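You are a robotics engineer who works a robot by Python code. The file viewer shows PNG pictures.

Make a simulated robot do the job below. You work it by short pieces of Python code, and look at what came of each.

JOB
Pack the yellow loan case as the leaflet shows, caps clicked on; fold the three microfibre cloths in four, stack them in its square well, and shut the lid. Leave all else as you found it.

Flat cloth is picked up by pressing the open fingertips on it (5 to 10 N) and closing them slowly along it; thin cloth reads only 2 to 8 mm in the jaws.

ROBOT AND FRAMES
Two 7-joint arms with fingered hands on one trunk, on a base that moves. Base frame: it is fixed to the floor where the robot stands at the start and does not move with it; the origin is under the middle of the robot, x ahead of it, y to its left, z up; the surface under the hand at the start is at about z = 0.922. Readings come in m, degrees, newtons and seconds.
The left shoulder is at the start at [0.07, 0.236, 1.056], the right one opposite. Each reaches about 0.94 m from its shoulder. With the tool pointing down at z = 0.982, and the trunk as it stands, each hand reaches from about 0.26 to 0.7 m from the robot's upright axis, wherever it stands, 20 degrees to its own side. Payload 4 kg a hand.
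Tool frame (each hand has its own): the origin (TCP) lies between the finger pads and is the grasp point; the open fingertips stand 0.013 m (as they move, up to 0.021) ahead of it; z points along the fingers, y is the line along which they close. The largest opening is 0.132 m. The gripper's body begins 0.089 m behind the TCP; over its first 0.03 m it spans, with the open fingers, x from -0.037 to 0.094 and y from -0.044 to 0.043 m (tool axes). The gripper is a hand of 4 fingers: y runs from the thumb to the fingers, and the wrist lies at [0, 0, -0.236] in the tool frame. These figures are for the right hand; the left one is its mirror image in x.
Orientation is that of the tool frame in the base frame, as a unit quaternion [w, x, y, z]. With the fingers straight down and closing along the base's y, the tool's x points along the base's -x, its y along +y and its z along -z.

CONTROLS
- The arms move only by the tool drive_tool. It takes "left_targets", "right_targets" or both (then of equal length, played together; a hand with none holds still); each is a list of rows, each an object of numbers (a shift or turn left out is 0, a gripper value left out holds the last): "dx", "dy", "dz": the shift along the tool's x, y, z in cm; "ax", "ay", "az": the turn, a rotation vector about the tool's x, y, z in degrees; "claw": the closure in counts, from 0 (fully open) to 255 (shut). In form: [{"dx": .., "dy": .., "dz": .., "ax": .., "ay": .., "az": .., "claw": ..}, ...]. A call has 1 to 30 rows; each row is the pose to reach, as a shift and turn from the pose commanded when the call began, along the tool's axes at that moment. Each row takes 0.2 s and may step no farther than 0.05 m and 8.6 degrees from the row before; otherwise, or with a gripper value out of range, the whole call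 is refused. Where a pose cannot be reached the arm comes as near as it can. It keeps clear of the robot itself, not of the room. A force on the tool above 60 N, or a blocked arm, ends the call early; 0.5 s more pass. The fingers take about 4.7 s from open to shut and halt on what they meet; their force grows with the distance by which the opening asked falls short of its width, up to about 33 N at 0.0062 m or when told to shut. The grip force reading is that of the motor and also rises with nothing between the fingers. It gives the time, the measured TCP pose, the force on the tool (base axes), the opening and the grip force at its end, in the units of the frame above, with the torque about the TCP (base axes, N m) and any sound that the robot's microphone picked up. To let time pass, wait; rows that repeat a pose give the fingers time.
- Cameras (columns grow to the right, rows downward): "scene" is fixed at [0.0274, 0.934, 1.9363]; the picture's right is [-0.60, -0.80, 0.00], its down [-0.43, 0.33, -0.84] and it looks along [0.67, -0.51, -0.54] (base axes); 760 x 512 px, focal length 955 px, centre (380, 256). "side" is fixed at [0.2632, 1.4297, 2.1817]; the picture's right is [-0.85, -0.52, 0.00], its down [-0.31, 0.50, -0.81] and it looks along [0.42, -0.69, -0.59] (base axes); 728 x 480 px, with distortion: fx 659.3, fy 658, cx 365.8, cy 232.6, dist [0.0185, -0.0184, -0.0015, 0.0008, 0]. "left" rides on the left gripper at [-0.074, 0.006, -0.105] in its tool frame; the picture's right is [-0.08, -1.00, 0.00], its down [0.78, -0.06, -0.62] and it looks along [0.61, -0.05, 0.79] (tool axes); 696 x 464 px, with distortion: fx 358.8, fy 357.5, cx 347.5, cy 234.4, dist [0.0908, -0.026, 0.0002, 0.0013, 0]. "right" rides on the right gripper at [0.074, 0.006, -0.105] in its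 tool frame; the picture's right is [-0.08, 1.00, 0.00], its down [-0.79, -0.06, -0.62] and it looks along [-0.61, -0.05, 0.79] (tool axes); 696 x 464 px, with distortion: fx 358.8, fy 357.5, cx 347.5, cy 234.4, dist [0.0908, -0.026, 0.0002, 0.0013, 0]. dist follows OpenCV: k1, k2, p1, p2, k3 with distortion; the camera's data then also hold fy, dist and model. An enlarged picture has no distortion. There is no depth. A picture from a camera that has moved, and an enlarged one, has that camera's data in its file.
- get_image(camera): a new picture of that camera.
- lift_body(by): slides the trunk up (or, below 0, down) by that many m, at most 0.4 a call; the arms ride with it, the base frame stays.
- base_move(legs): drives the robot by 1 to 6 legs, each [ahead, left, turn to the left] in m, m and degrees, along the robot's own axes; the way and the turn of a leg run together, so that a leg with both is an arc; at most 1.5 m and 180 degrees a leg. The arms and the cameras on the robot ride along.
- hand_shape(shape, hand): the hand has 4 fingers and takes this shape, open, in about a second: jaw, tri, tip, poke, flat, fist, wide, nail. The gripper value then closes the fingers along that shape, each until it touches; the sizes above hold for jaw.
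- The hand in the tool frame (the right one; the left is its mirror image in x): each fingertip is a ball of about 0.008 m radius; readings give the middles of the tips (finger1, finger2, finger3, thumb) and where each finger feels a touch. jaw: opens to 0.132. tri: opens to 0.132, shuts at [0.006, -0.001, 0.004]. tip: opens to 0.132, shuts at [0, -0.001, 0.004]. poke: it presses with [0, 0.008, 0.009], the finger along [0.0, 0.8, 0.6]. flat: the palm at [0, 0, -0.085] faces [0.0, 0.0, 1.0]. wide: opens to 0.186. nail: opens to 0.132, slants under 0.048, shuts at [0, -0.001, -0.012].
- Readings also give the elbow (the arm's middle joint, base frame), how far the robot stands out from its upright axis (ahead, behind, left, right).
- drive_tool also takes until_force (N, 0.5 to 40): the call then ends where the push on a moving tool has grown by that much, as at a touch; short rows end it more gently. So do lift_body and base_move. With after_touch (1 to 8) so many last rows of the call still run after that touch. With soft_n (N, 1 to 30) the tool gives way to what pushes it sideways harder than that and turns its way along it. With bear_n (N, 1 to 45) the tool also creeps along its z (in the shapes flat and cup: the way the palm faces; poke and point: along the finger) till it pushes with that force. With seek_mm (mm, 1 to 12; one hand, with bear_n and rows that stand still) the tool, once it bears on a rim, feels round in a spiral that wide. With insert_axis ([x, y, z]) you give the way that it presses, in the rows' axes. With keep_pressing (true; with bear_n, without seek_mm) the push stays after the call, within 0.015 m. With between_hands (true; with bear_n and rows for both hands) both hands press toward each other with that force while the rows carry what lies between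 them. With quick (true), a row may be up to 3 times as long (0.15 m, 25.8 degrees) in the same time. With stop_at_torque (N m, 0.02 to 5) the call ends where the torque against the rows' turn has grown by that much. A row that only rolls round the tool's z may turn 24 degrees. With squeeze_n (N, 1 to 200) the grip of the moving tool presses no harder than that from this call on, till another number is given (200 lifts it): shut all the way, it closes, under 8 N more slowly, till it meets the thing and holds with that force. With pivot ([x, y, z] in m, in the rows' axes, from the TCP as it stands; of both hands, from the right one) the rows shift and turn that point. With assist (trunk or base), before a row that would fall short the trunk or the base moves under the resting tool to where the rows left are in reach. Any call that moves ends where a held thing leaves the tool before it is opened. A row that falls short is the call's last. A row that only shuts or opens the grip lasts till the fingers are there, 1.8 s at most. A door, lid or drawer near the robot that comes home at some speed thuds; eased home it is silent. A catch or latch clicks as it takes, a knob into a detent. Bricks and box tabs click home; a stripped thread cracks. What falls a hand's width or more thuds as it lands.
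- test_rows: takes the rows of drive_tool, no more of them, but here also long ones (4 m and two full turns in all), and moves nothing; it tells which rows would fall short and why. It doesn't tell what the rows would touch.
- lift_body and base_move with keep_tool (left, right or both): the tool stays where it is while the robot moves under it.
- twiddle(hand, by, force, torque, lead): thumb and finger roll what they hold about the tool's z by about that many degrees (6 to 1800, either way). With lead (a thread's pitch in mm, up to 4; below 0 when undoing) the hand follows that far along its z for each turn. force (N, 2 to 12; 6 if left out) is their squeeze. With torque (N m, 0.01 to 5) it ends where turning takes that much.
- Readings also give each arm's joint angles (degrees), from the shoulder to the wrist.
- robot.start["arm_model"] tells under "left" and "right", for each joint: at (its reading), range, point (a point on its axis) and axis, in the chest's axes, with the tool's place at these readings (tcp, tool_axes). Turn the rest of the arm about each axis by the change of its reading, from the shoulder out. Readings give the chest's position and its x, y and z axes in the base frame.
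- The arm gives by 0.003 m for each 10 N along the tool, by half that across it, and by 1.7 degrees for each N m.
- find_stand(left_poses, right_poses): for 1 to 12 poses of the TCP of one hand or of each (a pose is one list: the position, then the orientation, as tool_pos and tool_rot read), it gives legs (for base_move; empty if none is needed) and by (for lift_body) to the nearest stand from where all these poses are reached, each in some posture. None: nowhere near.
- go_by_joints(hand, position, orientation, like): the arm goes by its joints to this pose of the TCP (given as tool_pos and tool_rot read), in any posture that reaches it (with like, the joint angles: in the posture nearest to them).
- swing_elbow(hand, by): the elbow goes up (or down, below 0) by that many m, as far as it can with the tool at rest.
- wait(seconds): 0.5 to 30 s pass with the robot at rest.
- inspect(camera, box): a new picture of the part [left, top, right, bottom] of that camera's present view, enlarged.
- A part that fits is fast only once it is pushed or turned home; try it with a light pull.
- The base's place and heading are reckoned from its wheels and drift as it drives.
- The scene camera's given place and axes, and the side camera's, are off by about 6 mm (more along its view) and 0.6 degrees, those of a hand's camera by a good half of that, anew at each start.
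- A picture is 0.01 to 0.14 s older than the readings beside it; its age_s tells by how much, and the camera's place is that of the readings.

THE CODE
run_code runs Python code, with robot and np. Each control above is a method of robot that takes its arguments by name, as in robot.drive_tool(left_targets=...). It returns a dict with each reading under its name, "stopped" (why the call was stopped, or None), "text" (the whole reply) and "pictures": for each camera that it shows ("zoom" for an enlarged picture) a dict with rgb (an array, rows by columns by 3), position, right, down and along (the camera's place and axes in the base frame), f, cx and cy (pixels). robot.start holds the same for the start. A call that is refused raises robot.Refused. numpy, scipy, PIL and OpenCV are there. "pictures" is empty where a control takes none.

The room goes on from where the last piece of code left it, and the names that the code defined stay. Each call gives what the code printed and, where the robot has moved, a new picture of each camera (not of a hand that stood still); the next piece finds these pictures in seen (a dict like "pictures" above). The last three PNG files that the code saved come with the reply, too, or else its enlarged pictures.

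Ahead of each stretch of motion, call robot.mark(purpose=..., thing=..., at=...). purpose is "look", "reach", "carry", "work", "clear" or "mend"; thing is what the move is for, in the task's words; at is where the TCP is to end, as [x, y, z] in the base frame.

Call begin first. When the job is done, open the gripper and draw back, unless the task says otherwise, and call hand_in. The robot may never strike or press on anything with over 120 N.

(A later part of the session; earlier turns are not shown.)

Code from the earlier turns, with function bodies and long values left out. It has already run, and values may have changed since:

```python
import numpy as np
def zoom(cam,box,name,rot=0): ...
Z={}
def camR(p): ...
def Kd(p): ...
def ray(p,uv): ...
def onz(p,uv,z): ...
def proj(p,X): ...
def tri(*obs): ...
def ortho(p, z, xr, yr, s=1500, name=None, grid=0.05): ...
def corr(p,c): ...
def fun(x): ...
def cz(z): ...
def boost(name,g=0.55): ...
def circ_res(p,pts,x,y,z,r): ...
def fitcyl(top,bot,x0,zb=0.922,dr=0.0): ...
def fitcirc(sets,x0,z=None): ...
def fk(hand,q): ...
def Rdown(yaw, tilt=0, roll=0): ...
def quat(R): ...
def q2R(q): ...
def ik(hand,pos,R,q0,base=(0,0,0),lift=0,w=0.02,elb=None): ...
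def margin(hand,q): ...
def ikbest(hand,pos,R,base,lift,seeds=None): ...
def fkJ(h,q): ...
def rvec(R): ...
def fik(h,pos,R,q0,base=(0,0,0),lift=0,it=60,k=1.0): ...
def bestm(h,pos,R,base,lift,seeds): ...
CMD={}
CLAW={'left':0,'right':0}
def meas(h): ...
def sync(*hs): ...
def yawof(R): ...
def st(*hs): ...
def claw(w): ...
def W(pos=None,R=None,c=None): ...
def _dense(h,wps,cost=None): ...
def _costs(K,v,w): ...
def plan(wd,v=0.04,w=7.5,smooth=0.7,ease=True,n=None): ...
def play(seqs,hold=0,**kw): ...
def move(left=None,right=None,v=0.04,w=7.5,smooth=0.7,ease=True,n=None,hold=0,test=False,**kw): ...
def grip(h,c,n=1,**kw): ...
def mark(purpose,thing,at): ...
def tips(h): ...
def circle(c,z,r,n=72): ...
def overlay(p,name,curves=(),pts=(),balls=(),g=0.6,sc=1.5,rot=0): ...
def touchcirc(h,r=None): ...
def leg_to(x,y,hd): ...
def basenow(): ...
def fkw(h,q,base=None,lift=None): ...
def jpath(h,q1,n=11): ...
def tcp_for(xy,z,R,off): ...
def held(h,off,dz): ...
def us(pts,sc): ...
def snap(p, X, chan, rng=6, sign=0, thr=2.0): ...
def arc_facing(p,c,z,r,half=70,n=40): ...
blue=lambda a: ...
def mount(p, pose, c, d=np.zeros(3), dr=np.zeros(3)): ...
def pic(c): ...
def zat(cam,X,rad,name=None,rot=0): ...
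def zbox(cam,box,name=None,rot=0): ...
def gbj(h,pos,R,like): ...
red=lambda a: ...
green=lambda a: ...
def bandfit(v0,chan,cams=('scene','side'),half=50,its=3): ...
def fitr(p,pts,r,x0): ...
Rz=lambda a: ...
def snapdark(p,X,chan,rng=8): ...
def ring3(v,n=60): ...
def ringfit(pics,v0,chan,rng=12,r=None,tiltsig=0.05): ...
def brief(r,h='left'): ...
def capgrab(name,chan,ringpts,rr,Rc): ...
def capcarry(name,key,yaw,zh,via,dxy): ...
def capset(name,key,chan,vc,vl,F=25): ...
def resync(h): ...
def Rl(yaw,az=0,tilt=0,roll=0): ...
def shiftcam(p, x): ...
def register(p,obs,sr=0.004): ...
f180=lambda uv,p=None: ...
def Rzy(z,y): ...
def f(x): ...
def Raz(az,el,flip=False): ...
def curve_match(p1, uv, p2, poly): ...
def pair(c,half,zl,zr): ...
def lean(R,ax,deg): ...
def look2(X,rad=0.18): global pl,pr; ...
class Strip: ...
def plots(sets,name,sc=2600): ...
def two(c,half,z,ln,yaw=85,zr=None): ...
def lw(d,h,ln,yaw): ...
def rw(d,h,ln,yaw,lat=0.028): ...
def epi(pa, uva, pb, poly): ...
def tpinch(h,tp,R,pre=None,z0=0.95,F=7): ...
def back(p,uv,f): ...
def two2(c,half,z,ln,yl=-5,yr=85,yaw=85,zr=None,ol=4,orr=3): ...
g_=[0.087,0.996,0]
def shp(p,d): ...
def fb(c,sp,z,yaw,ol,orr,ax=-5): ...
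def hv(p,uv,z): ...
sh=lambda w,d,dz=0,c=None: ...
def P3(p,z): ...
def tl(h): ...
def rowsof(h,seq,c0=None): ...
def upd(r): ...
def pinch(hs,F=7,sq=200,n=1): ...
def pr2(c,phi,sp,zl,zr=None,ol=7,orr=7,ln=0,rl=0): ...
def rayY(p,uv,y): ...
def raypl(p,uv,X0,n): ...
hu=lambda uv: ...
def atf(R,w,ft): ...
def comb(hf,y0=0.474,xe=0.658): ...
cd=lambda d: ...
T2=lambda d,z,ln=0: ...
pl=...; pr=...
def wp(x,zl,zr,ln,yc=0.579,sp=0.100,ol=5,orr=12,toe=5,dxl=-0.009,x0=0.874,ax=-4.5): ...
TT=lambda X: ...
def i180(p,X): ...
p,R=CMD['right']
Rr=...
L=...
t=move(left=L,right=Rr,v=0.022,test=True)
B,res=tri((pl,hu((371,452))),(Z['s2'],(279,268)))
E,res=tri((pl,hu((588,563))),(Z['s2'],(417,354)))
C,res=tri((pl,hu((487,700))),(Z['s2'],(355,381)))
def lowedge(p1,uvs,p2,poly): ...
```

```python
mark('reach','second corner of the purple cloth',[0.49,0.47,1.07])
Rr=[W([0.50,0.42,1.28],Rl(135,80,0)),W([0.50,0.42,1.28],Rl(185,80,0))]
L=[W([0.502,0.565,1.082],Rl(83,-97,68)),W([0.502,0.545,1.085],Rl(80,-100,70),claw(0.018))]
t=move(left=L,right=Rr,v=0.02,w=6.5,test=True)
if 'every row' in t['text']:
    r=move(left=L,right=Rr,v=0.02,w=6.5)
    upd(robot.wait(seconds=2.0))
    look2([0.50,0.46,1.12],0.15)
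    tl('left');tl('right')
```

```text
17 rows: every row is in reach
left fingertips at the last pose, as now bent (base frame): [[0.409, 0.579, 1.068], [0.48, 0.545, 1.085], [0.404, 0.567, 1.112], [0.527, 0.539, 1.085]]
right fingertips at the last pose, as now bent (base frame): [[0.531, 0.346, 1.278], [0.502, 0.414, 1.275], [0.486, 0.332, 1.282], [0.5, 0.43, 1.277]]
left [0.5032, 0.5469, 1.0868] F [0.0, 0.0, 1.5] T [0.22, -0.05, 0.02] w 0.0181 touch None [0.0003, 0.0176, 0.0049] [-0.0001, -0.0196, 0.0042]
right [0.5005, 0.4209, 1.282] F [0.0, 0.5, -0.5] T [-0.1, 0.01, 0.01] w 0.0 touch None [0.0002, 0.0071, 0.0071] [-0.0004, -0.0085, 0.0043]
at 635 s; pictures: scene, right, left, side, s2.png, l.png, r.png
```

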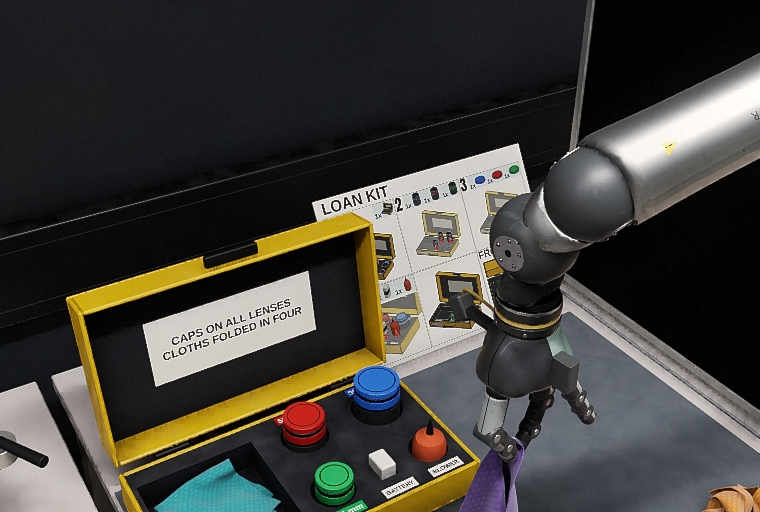

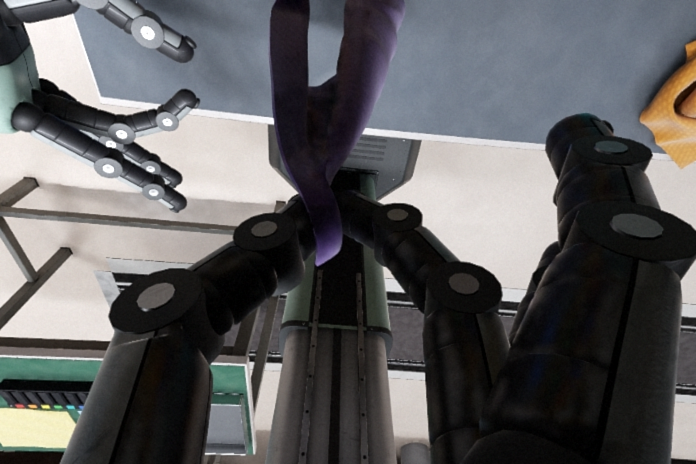

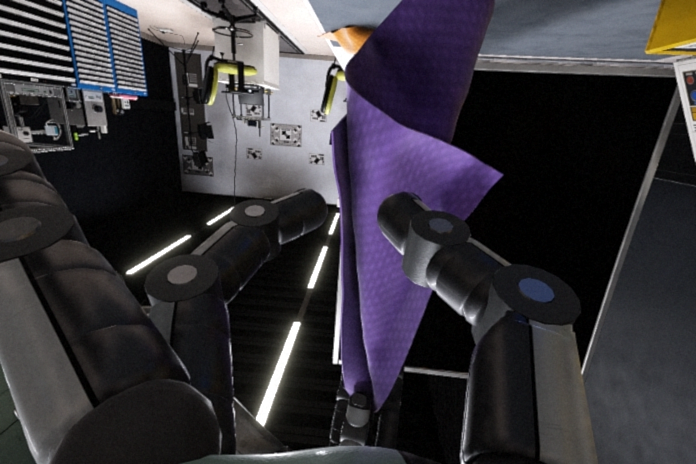

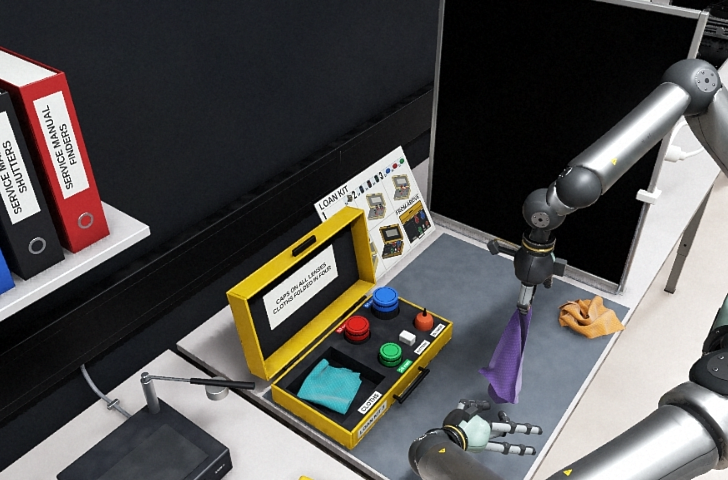

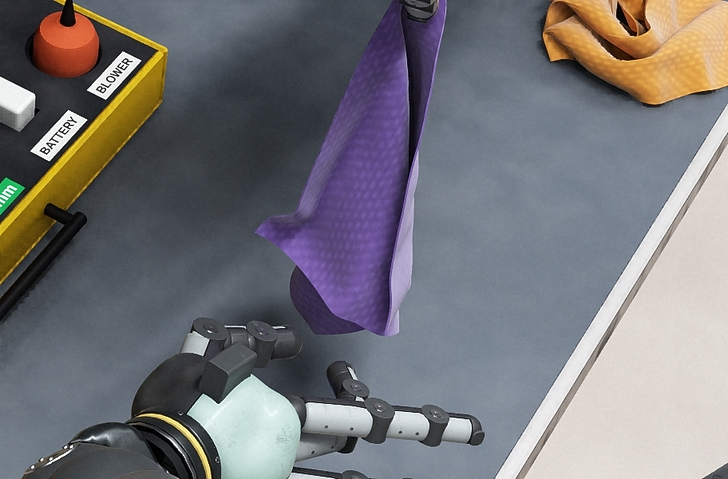

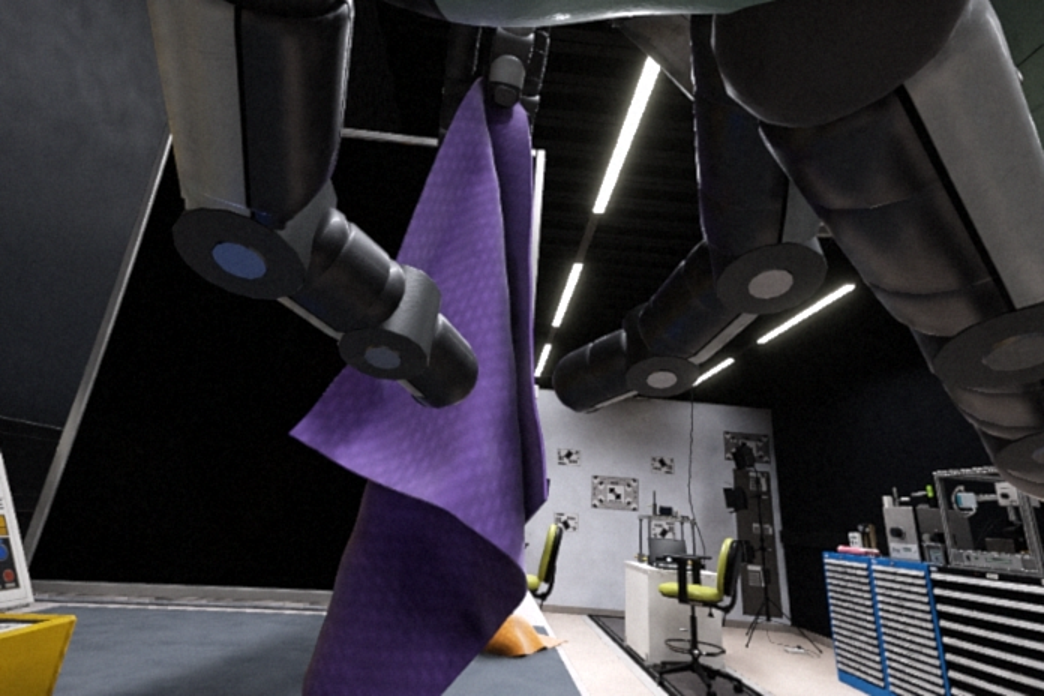

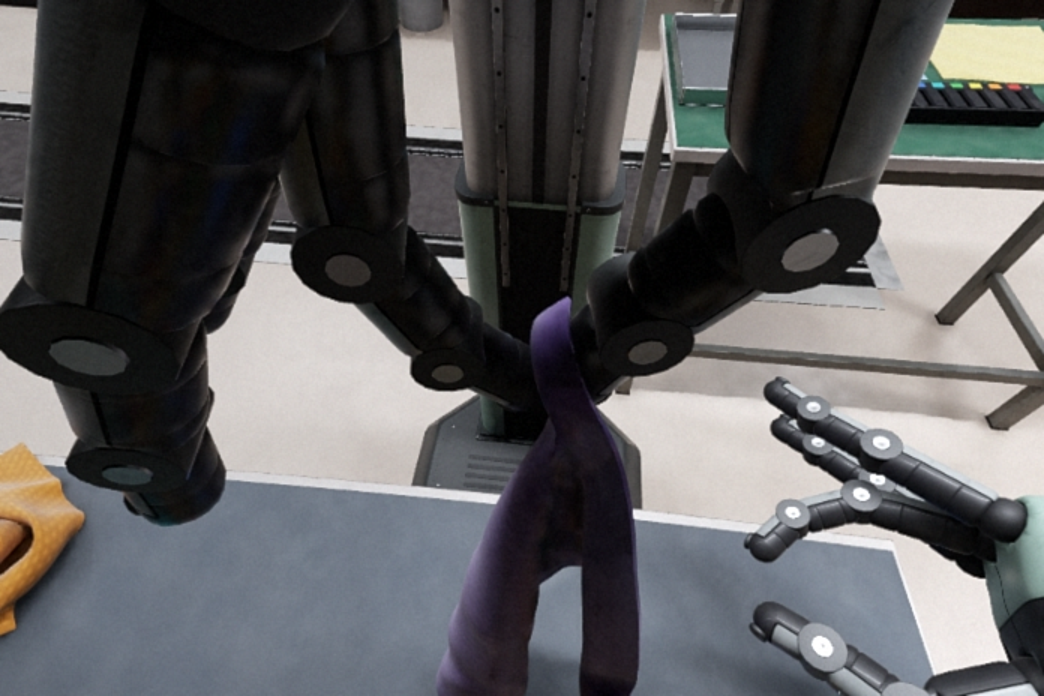

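```python
B,res=tri((pl,hu((547,500))),(Z['s2'],(385,335)));print('B',B,res)
zl=zat('left',B,0.04,'a.png',180)
zs=zat('side',B+[0,0,0.02],0.05,'b.png')
zr=zat('right',B+[0,-0.02,0],0.06,'c.png',180)
print((np.array([695,463])-proj(pr,B))*1.5, i180(zr,B))
print('left tips in side',proj(zs,tips('left')).round(), 'in right', (np.array([695,463])-proj(pr,tips('left')))*1.5)
```

```text
B [0.477 0.466 1.056] [0.001 0.001]
[606.598 554.872] [432. 235.]
left tips in side [[438. 581.]
 [262. 365.]
 [477. 457.]
 [168. 309.]] in right [[783.535 439.205]
 [766.016 558.728]
 [778.01  403.65 ]
 [776.162 638.818]]
at 635 s; pictures: a.png, b.png, c.png
```

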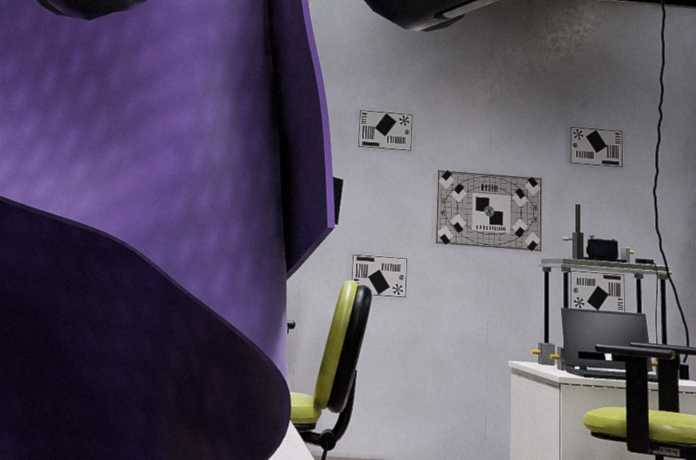

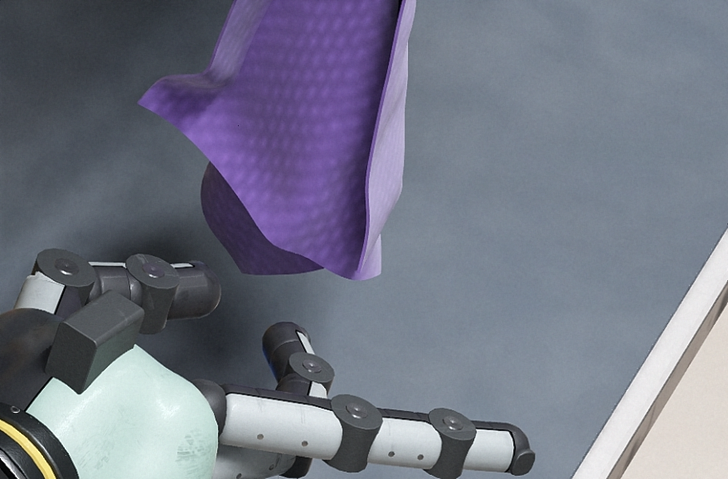

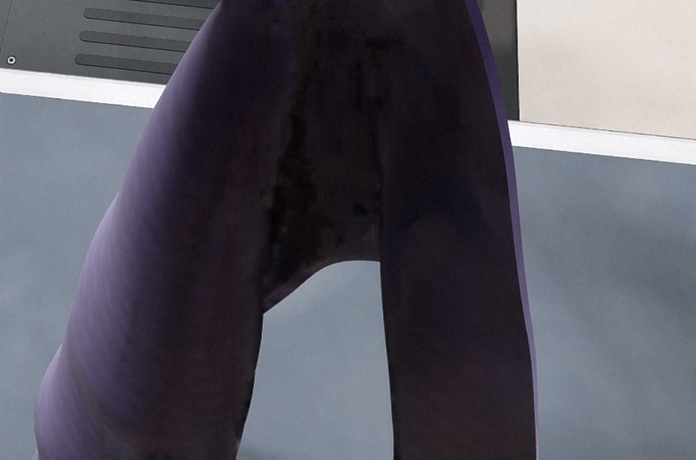

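```python
off=np.array([-27,19])
B,res=tri((zl,f180((334,228))),(zs,tuple(np.array([361,279])+off)));print('B',B,res)
poly=np.array([(138,103),(165,118),(200,150),(240,200),(275,248),(325,268)])+off
lowedge(zl,[f180(q) for q in [(0,200),(70,225),(130,250),(200,303),(260,350)]],zs,poly)
poly=np.array([(361,279),(368,230),(367,180),(378,120),(398,20)])+off
lowedge(zl,[f180(q) for q in [(331,170),(326,110),(312,30)]],zs,poly)
print(i180(zr,B))
poly=[(262,312),(300,285),(335,264),(380,261)]
for z in (1.03,1.04,1.05): print(z,[onz(zr,f180(q),z)[:2].round(3).tolist() for q in poly+[(397,455),(385,300),(535,400)]])
```

```text
B [0.481 0.48  1.055] [0.001 0.001]
[695 259] [0.533 0.469 1.056] [0. 0.]
[625 234] [0.522 0.474 1.053] [0. 0.]
[565 209] [0.512 0.478 1.05 ] [0. 0.]
[495 156] [0.5   0.472 1.043] [0. 0.]
[435 109] [0.493 0.469 1.038] [0.003 0.003]
[364 289] [0.482 0.476 1.065] [0. 0.]
[369 349] [0.483 0.474 1.074] [0. 0.]
[383 429] [0.486 0.471 1.087] [0. 0.]
[491. 254.]
1.03 [[0.488, 0.427], [0.482, 0.436], [0.477, 0.445], [0.476, 0.456], [0.519, 0.458], [0.485, 0.457], [0.507, 0.492]]
1.04 [[0.491, 0.426], [0.484, 0.436], [0.479, 0.444], [0.478, 0.455], [0.521, 0.457], [0.488, 0.456], [0.509, 0.489]]
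1.05 [[0.493, 0.426], [0.487, 0.435], [0.482, 0.443], [0.481, 0.454], [0.522, 0.455], [0.49, 0.455], [0.511, 0.487]]
at 635 s; pictures: none, as the robot has not moved
```

```python
RL=Rl(86,-94,70)
Pq=np.array([0.479,0.462,1.063])
L=[W(Pq-RL[:,2]*0.045,RL,claw(0.014))]
r=move(left=L,v=0.012)
zl_o=zl
zl=zat('left',[0.481,0.48,1.062],0.035,'a.png',180)
zs=zat('side',[0.485,0.48,1.07],0.05,'b.png')
zr=zat('right',[0.481,0.47,1.06],0.06,'c.png',180)
tl('left');print(i180(zl,tips('left')[[1,3]]),i180(zl,Pq),i180(zl,B))
```

```text
left [0.4832, 0.5057, 1.0797] F [0.5, 0.0, 1.4] T [0.21, 0.01, -0.07] w 0.0149 touch None [-0.0002, 0.0159, 0.0046] [-0.0008, -0.0171, 0.0036]
[[468.  96.]
 [220.  79.]] [354. 240.] [344. 276.]
at 637 s; pictures: scene, left, side, a.png, b.png, c.png
```

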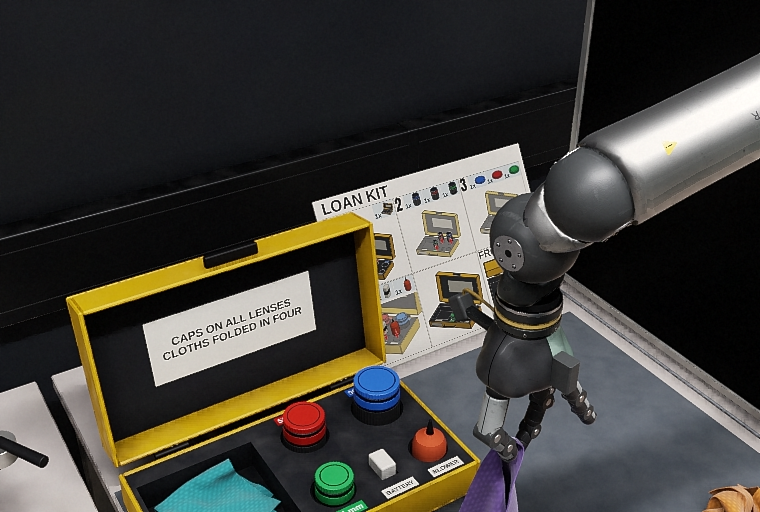

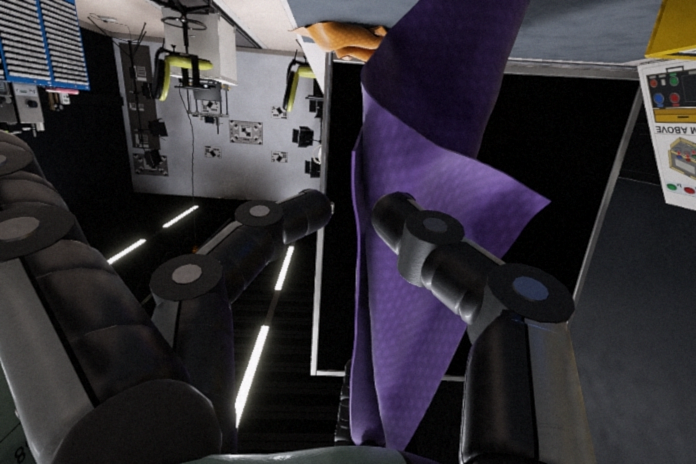

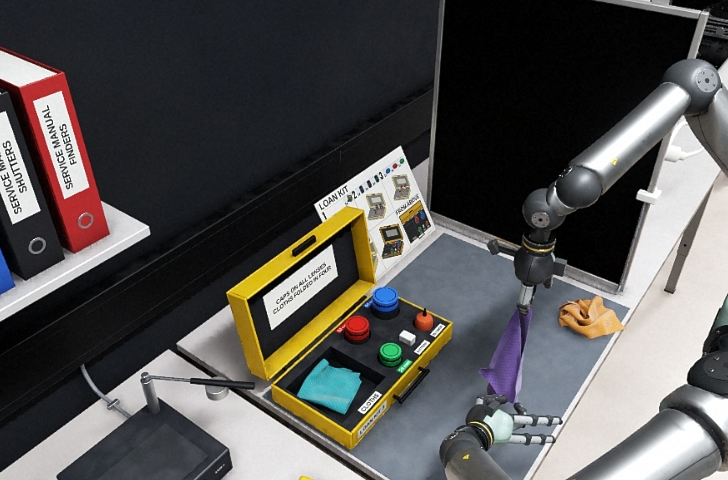

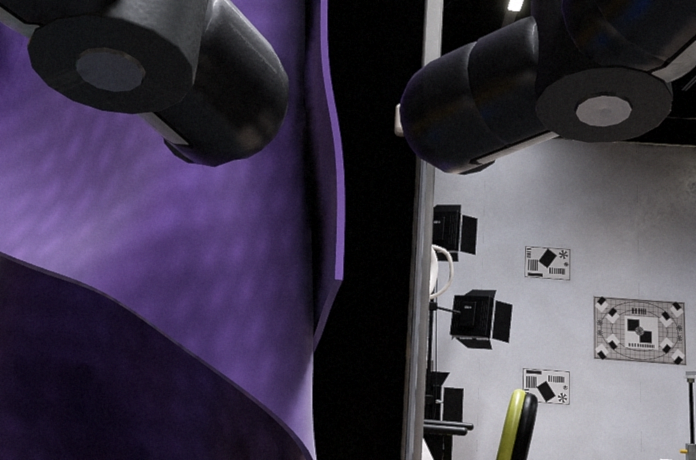

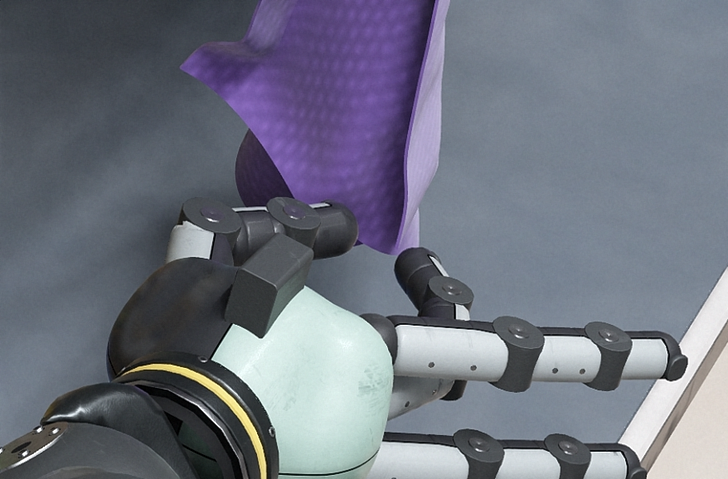

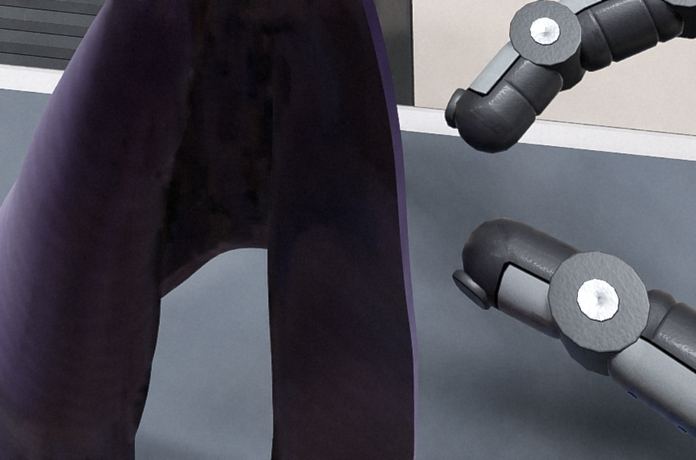

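```python
Pq=np.array([0.4765,0.460,1.0615])
L=[W(Pq-RL[:,2]*0.025,RL),W(Pq-RL[:,2]*0.005,RL)]
r=move(left=L,v=0.007)
zl_o=zl
zl=zat('left',[0.481,0.465,1.062],0.035,'a.png',180)
zs=zat('side',[0.485,0.48,1.07],0.05,'b.png')
zr=zat('right',[0.481,0.47,1.06],0.06,'c.png',180)
tl('left');print(i180(zl,tips('left')[[1,3]]),i180(zl,Pq),i180(zl,B))
```

```text
left [0.4778, 0.4663, 1.0649] F [0.4, 0.3, 1.3] T [0.18, -0.01, -0.04] w 0.0149 touch None [-0.0002, 0.0159, 0.0046] [-0.0008, -0.0171, 0.0036]
[[472. 237.]
 [258. 222.]] [374. 244.] [345. 249.]
at 639 s; pictures: scene, left, side, a.png, b.png, c.png
```

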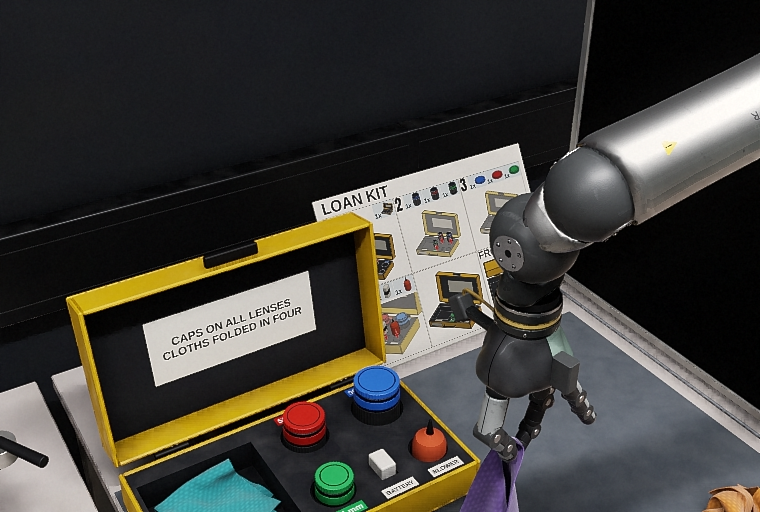

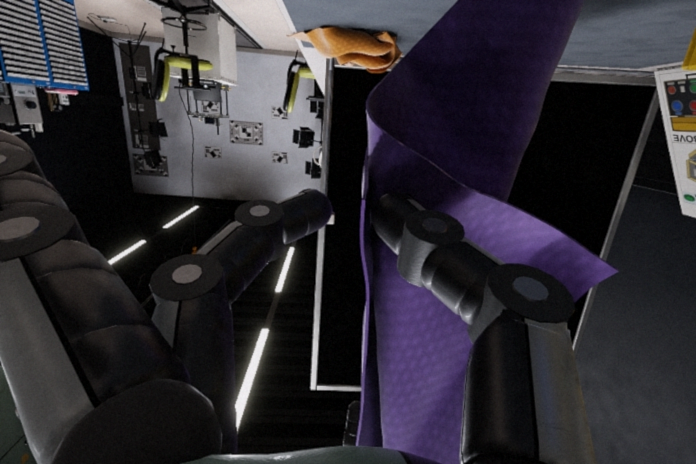

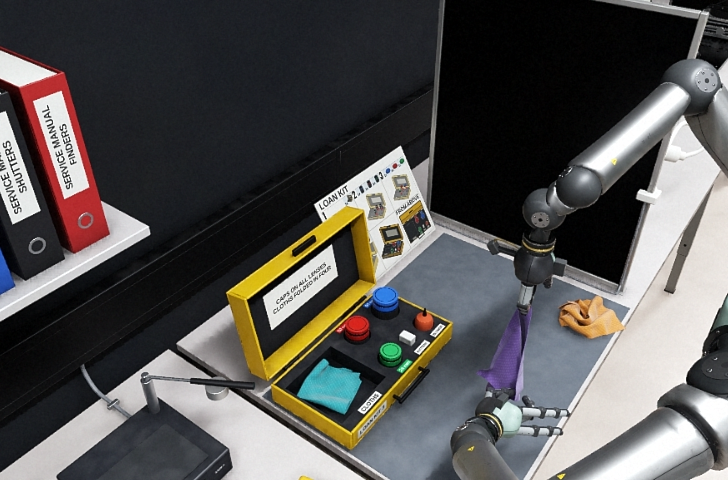

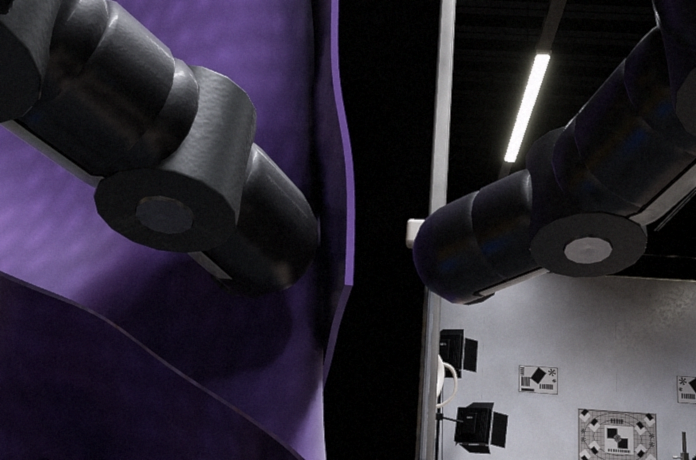

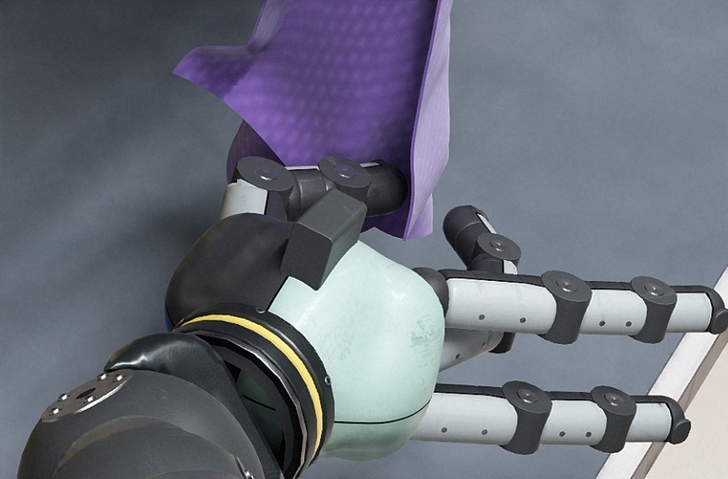

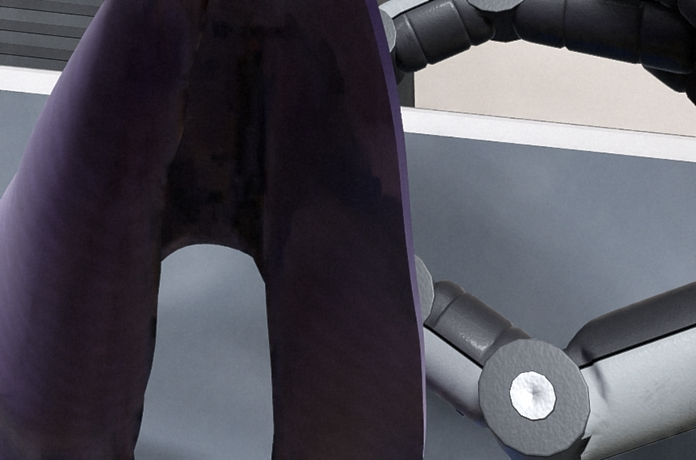

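```python
pt=proj(zs,tips('left')[[1,3]]);print(pt.round())
off=(pt-np.array([(465,228),(383,190)])).mean(0);print(off)
Bn,res=tri((zl,f180((350,286))),(zs,tuple(np.array([404,240])+off)));print(Bn,res)
print('two left views',tri((zl,f180((350,286))),(zl_o,f180((342,278)))))
p,R=meas('left');print(R.T@(Bn-p))
poly=np.array([(404,240),(410,200),(412,160),(420,100),(436,10)])+off
lowedge(zl,[f180(q) for q in [(352,230),(350,170),(338,90)]],zs,poly)
```

```text
[[442. 250.]
 [356. 210.]]
[-25.079  20.64 ]
[0.48  0.471 1.052] [0.001 0.001]
two left views (array([0.48 , 0.44 , 1.059]), array([0., 0.]))
[-0.013 -0.002  0.   ]
[343 229] [0.48  0.475 1.059] [0. 0.]
[345 289] [0.481 0.472 1.069] [0. 0.]
[357 369] [0.484 0.466 1.084] [0. 0.]
at 639 s; pictures: none, as the robot has not moved
```

```python
p,R=CMD['left']
r=upd(robot.drive_tool(left_targets=[{'dz':0.25,'claw':255.0}]));CLAW['left']=255;CMD['left']=(p+R[:,2]*0.0025,R)
print(r['stopped'])
zl=zat('left',[0.481,0.465,1.062],0.035,'a.png',180)
zs=zat('side',[0.485,0.48,1.07],0.05,'b.png')
tl('left')
```

```text
None
left [0.4779, 0.4642, 1.0642] F [0.1, 0.0, 1.2] T [0.18, -0.03, -0.01] w 0.0036 touch None [0.0005, 0.01, 0.005] [0.0008, -0.0126, 0.0045]
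at 641 s; pictures: scene, left, side, a.png, b.png
```

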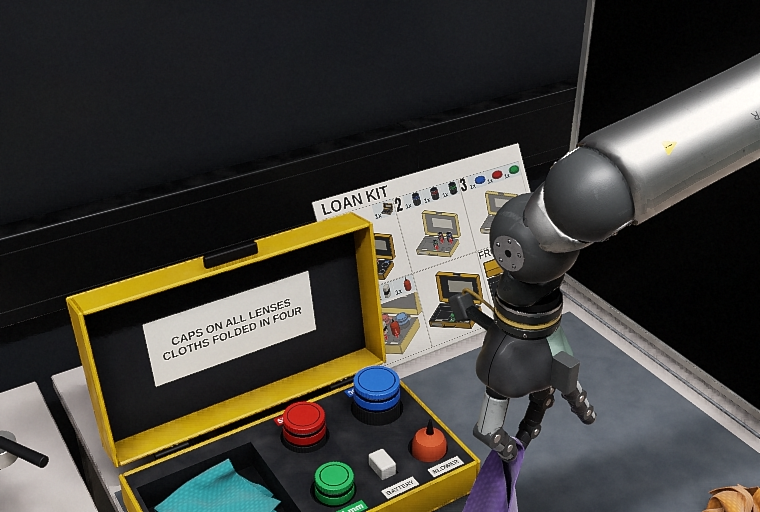

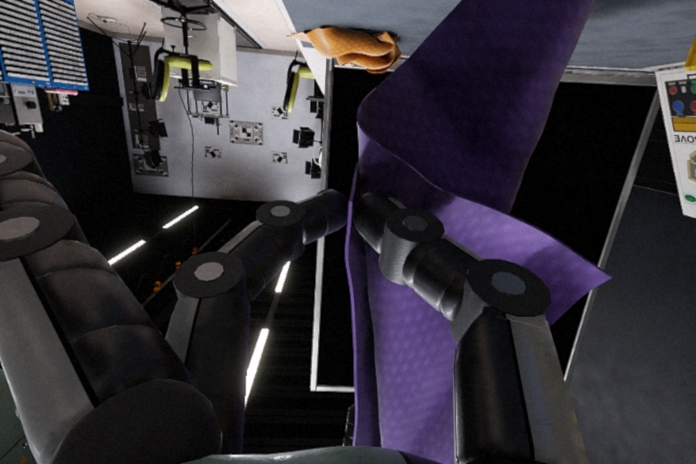

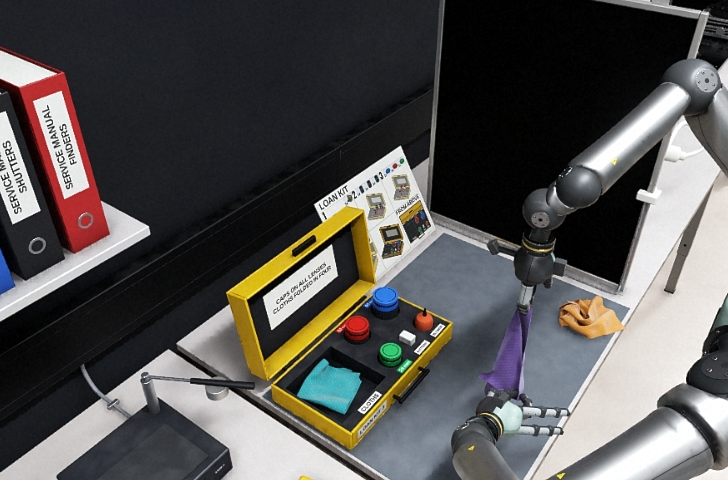

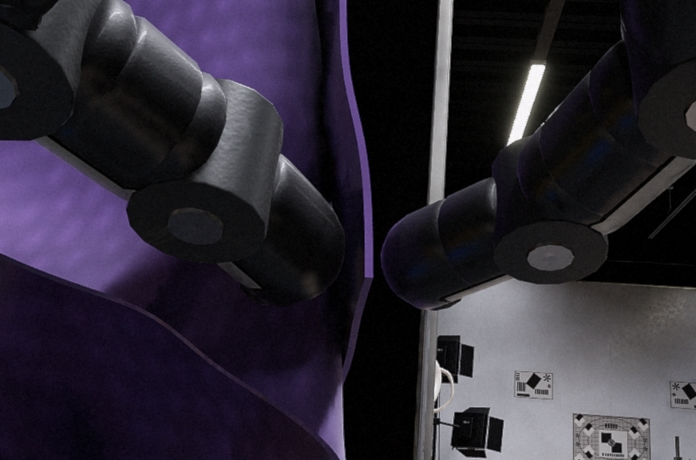

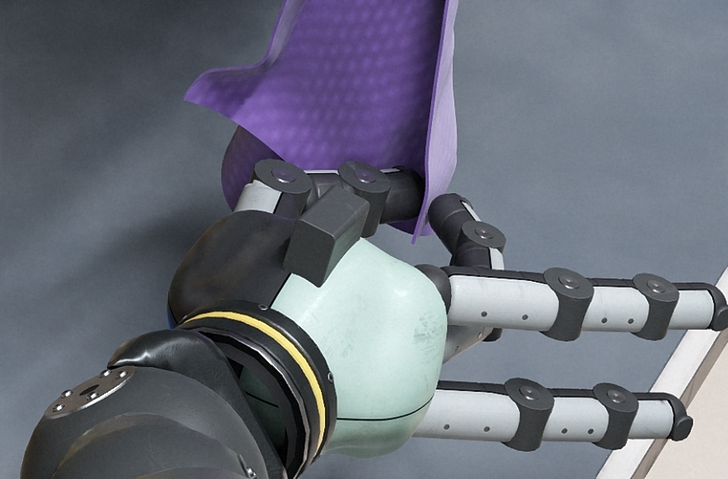

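```python
r=grip('left',255);tl('left')
mark('work','purple microfibre cloth',[0.42,0.478,1.19])
wl,wr=two((0.42,0.478),0.102,1.19,14)
L=[W([0.478,0.50,1.088],Rl(86,-94,60)),W([0.465,0.545,1.135],Rl(86,-94,40)),W([0.445,0.574,1.178],lean(Rl(85,-92,18),g_,7)),wl]
Rr=[W([0.49,0.41,1.268],Rl(158,80,0)),W([0.465,0.39,1.245],Rl(125,80,2)),W([0.435,0.378,1.208],lean(Rl(100,80,3),g_,7)),wr]
t=move(left=L,right=Rr,v=0.018,w=6.5,test=True)
if 'every row' in t['text']:
    r=move(left=L,right=Rr,v=0.018,w=6.5)
    upd(robot.wait(seconds=1.0))
    look2([0.43,0.478,1.08],0.19)
    tl('left');tl('right')
```

```text
left [0.4777, 0.4643, 1.0641] F [0.2, 0.2, 1.2] T [0.17, -0.02, -0.02] w 0.0 touch None [-0.0007, 0.0084, 0.0068] [0.0004, -0.008, 0.0049]
18 rows: every row is in reach
left fingertips at the last pose, as now bent (base frame): [[0.34, 0.612, 1.218], [0.421, 0.581, 1.186], [0.337, 0.567, 1.221], [0.437, 0.58, 1.185]]
right fingertips at the last pose, as now bent (base frame): [[0.334, 0.361, 1.205], [0.404, 0.378, 1.187], [0.33, 0.407, 1.214], [0.419, 0.377, 1.186]]
left [0.4303, 0.5801, 1.1908] F [0.1, -0.1, 1.1] T [0.01, -0.05, 0.01] w 0.0 touch None [-0.0007, 0.0084, 0.0068] [0.0004, -0.008, 0.0049]
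right [0.4127, 0.3764, 1.1923] F [-0.2, 0.5, -0.3] T [-0.06, -0.01, 0.07] w 0.0 touch None [0.0002, 0.0079, 0.0082] [-0.0001, -0.0071, 0.0028]
at 647 s; pictures: scene, right, left, side, s2.png, l.png, r.png
```

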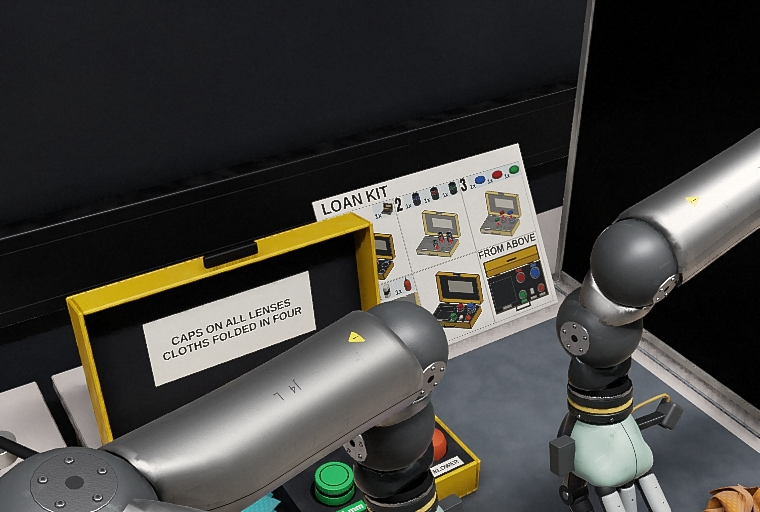

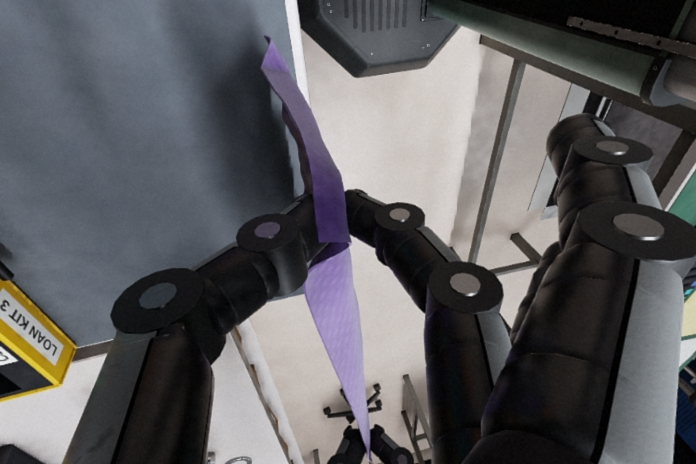

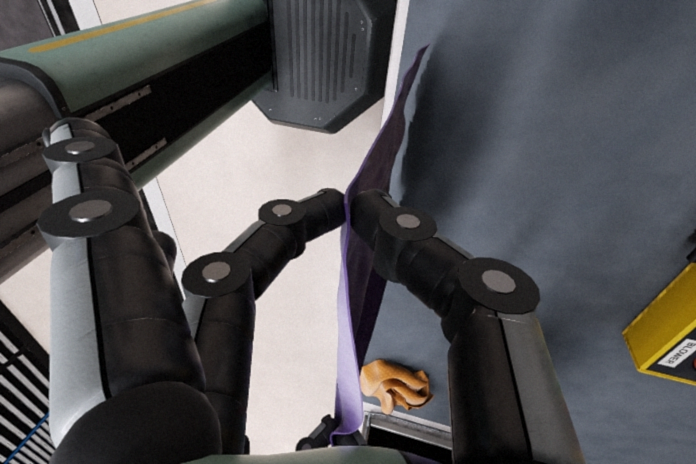

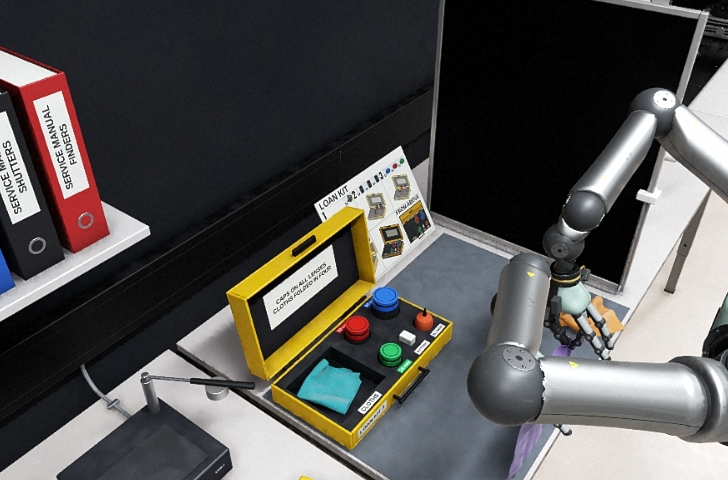

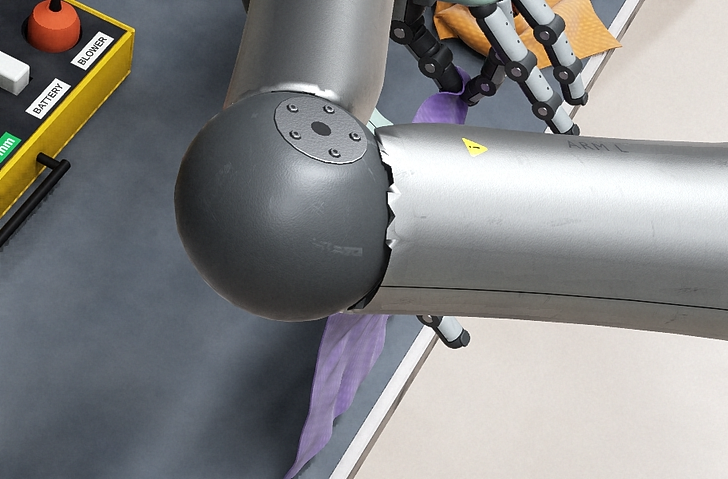

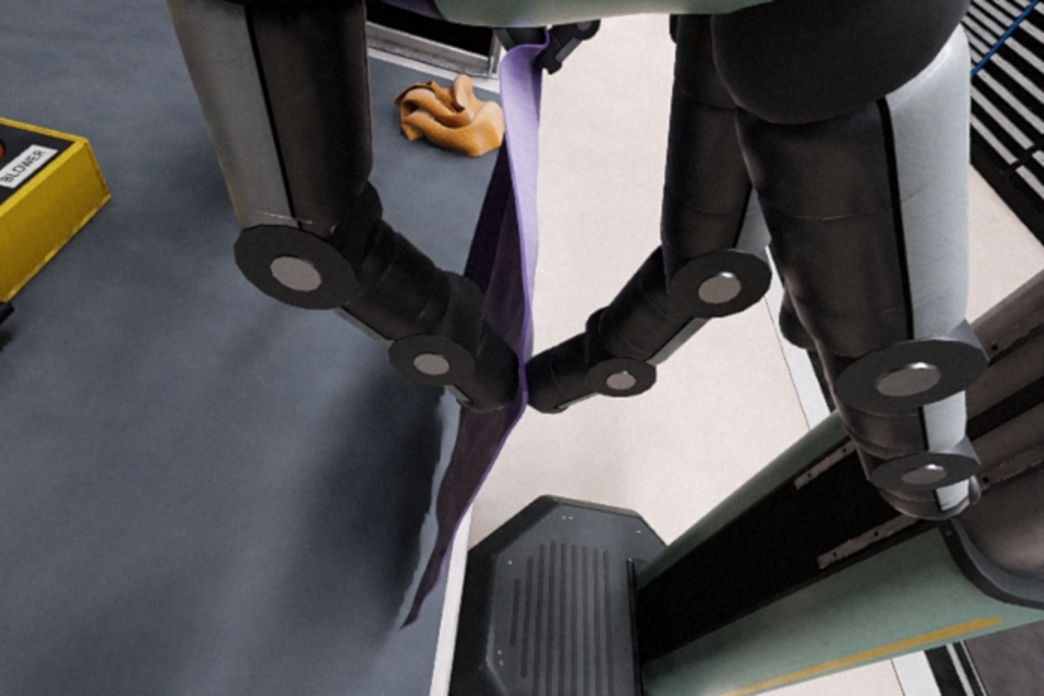

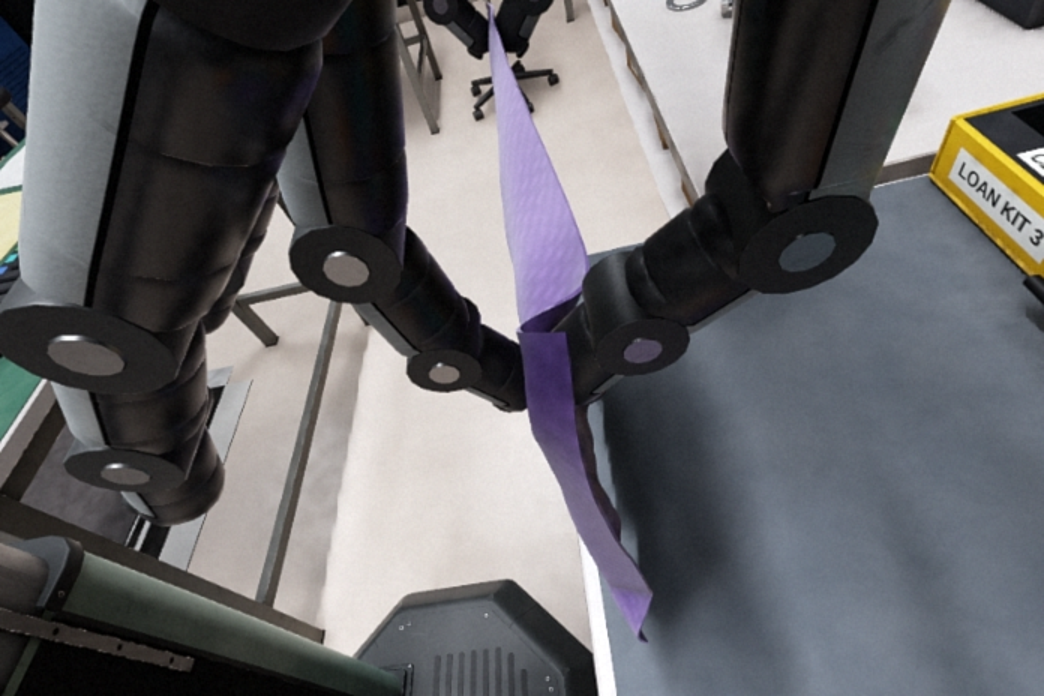

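```python
hf=0.106
path=comb(hf)
mark('work','purple microfibre cloth',path[-1][1][0])
L=[p[0] for p in path];Rr=[p[1] for p in path]
t=move(left=L,right=Rr,v=0.018,test=True)
if 'every row' in t['text']:
    r=move(left=L,right=Rr,v=0.018)
    look2([0.55,0.46,0.93],0.17)
    ortho(Z['s2'],0.925,(0.38,0.72),(0.28,0.64),2000,'s2.png')
    tl('left');tl('right')
```

```text
27 rows: every row is in reach
left fingertips at the last pose, as now bent (base frame): [[0.584, 0.588, 0.961], [0.661, 0.557, 0.957], [0.589, 0.541, 0.962], [0.677, 0.556, 0.959]]
right fingertips at the last pose, as now bent (base frame): [[0.571, 0.33, 0.958], [0.642, 0.347, 0.956], [0.565, 0.377, 0.965], [0.656, 0.346, 0.961]]
left [0.6677, 0.5562, 0.963] F [0.1, 0.1, 1.2] T [-0.04, 0.01, 0.02] w 0.0 touch None [-0.0007, 0.0084, 0.0068] [0.0004, -0.008, 0.0049]
right [0.6503, 0.3455, 0.964] F [-0.3, 0.6, 0.1] T [-0.08, -0.03, 0.03] w 0.0 touch None [0.0002, 0.0079, 0.0082] [-0.0001, -0.0071, 0.0028]
at 653 s; pictures: scene, right, left, side, l.png, r.png, s2.png
```

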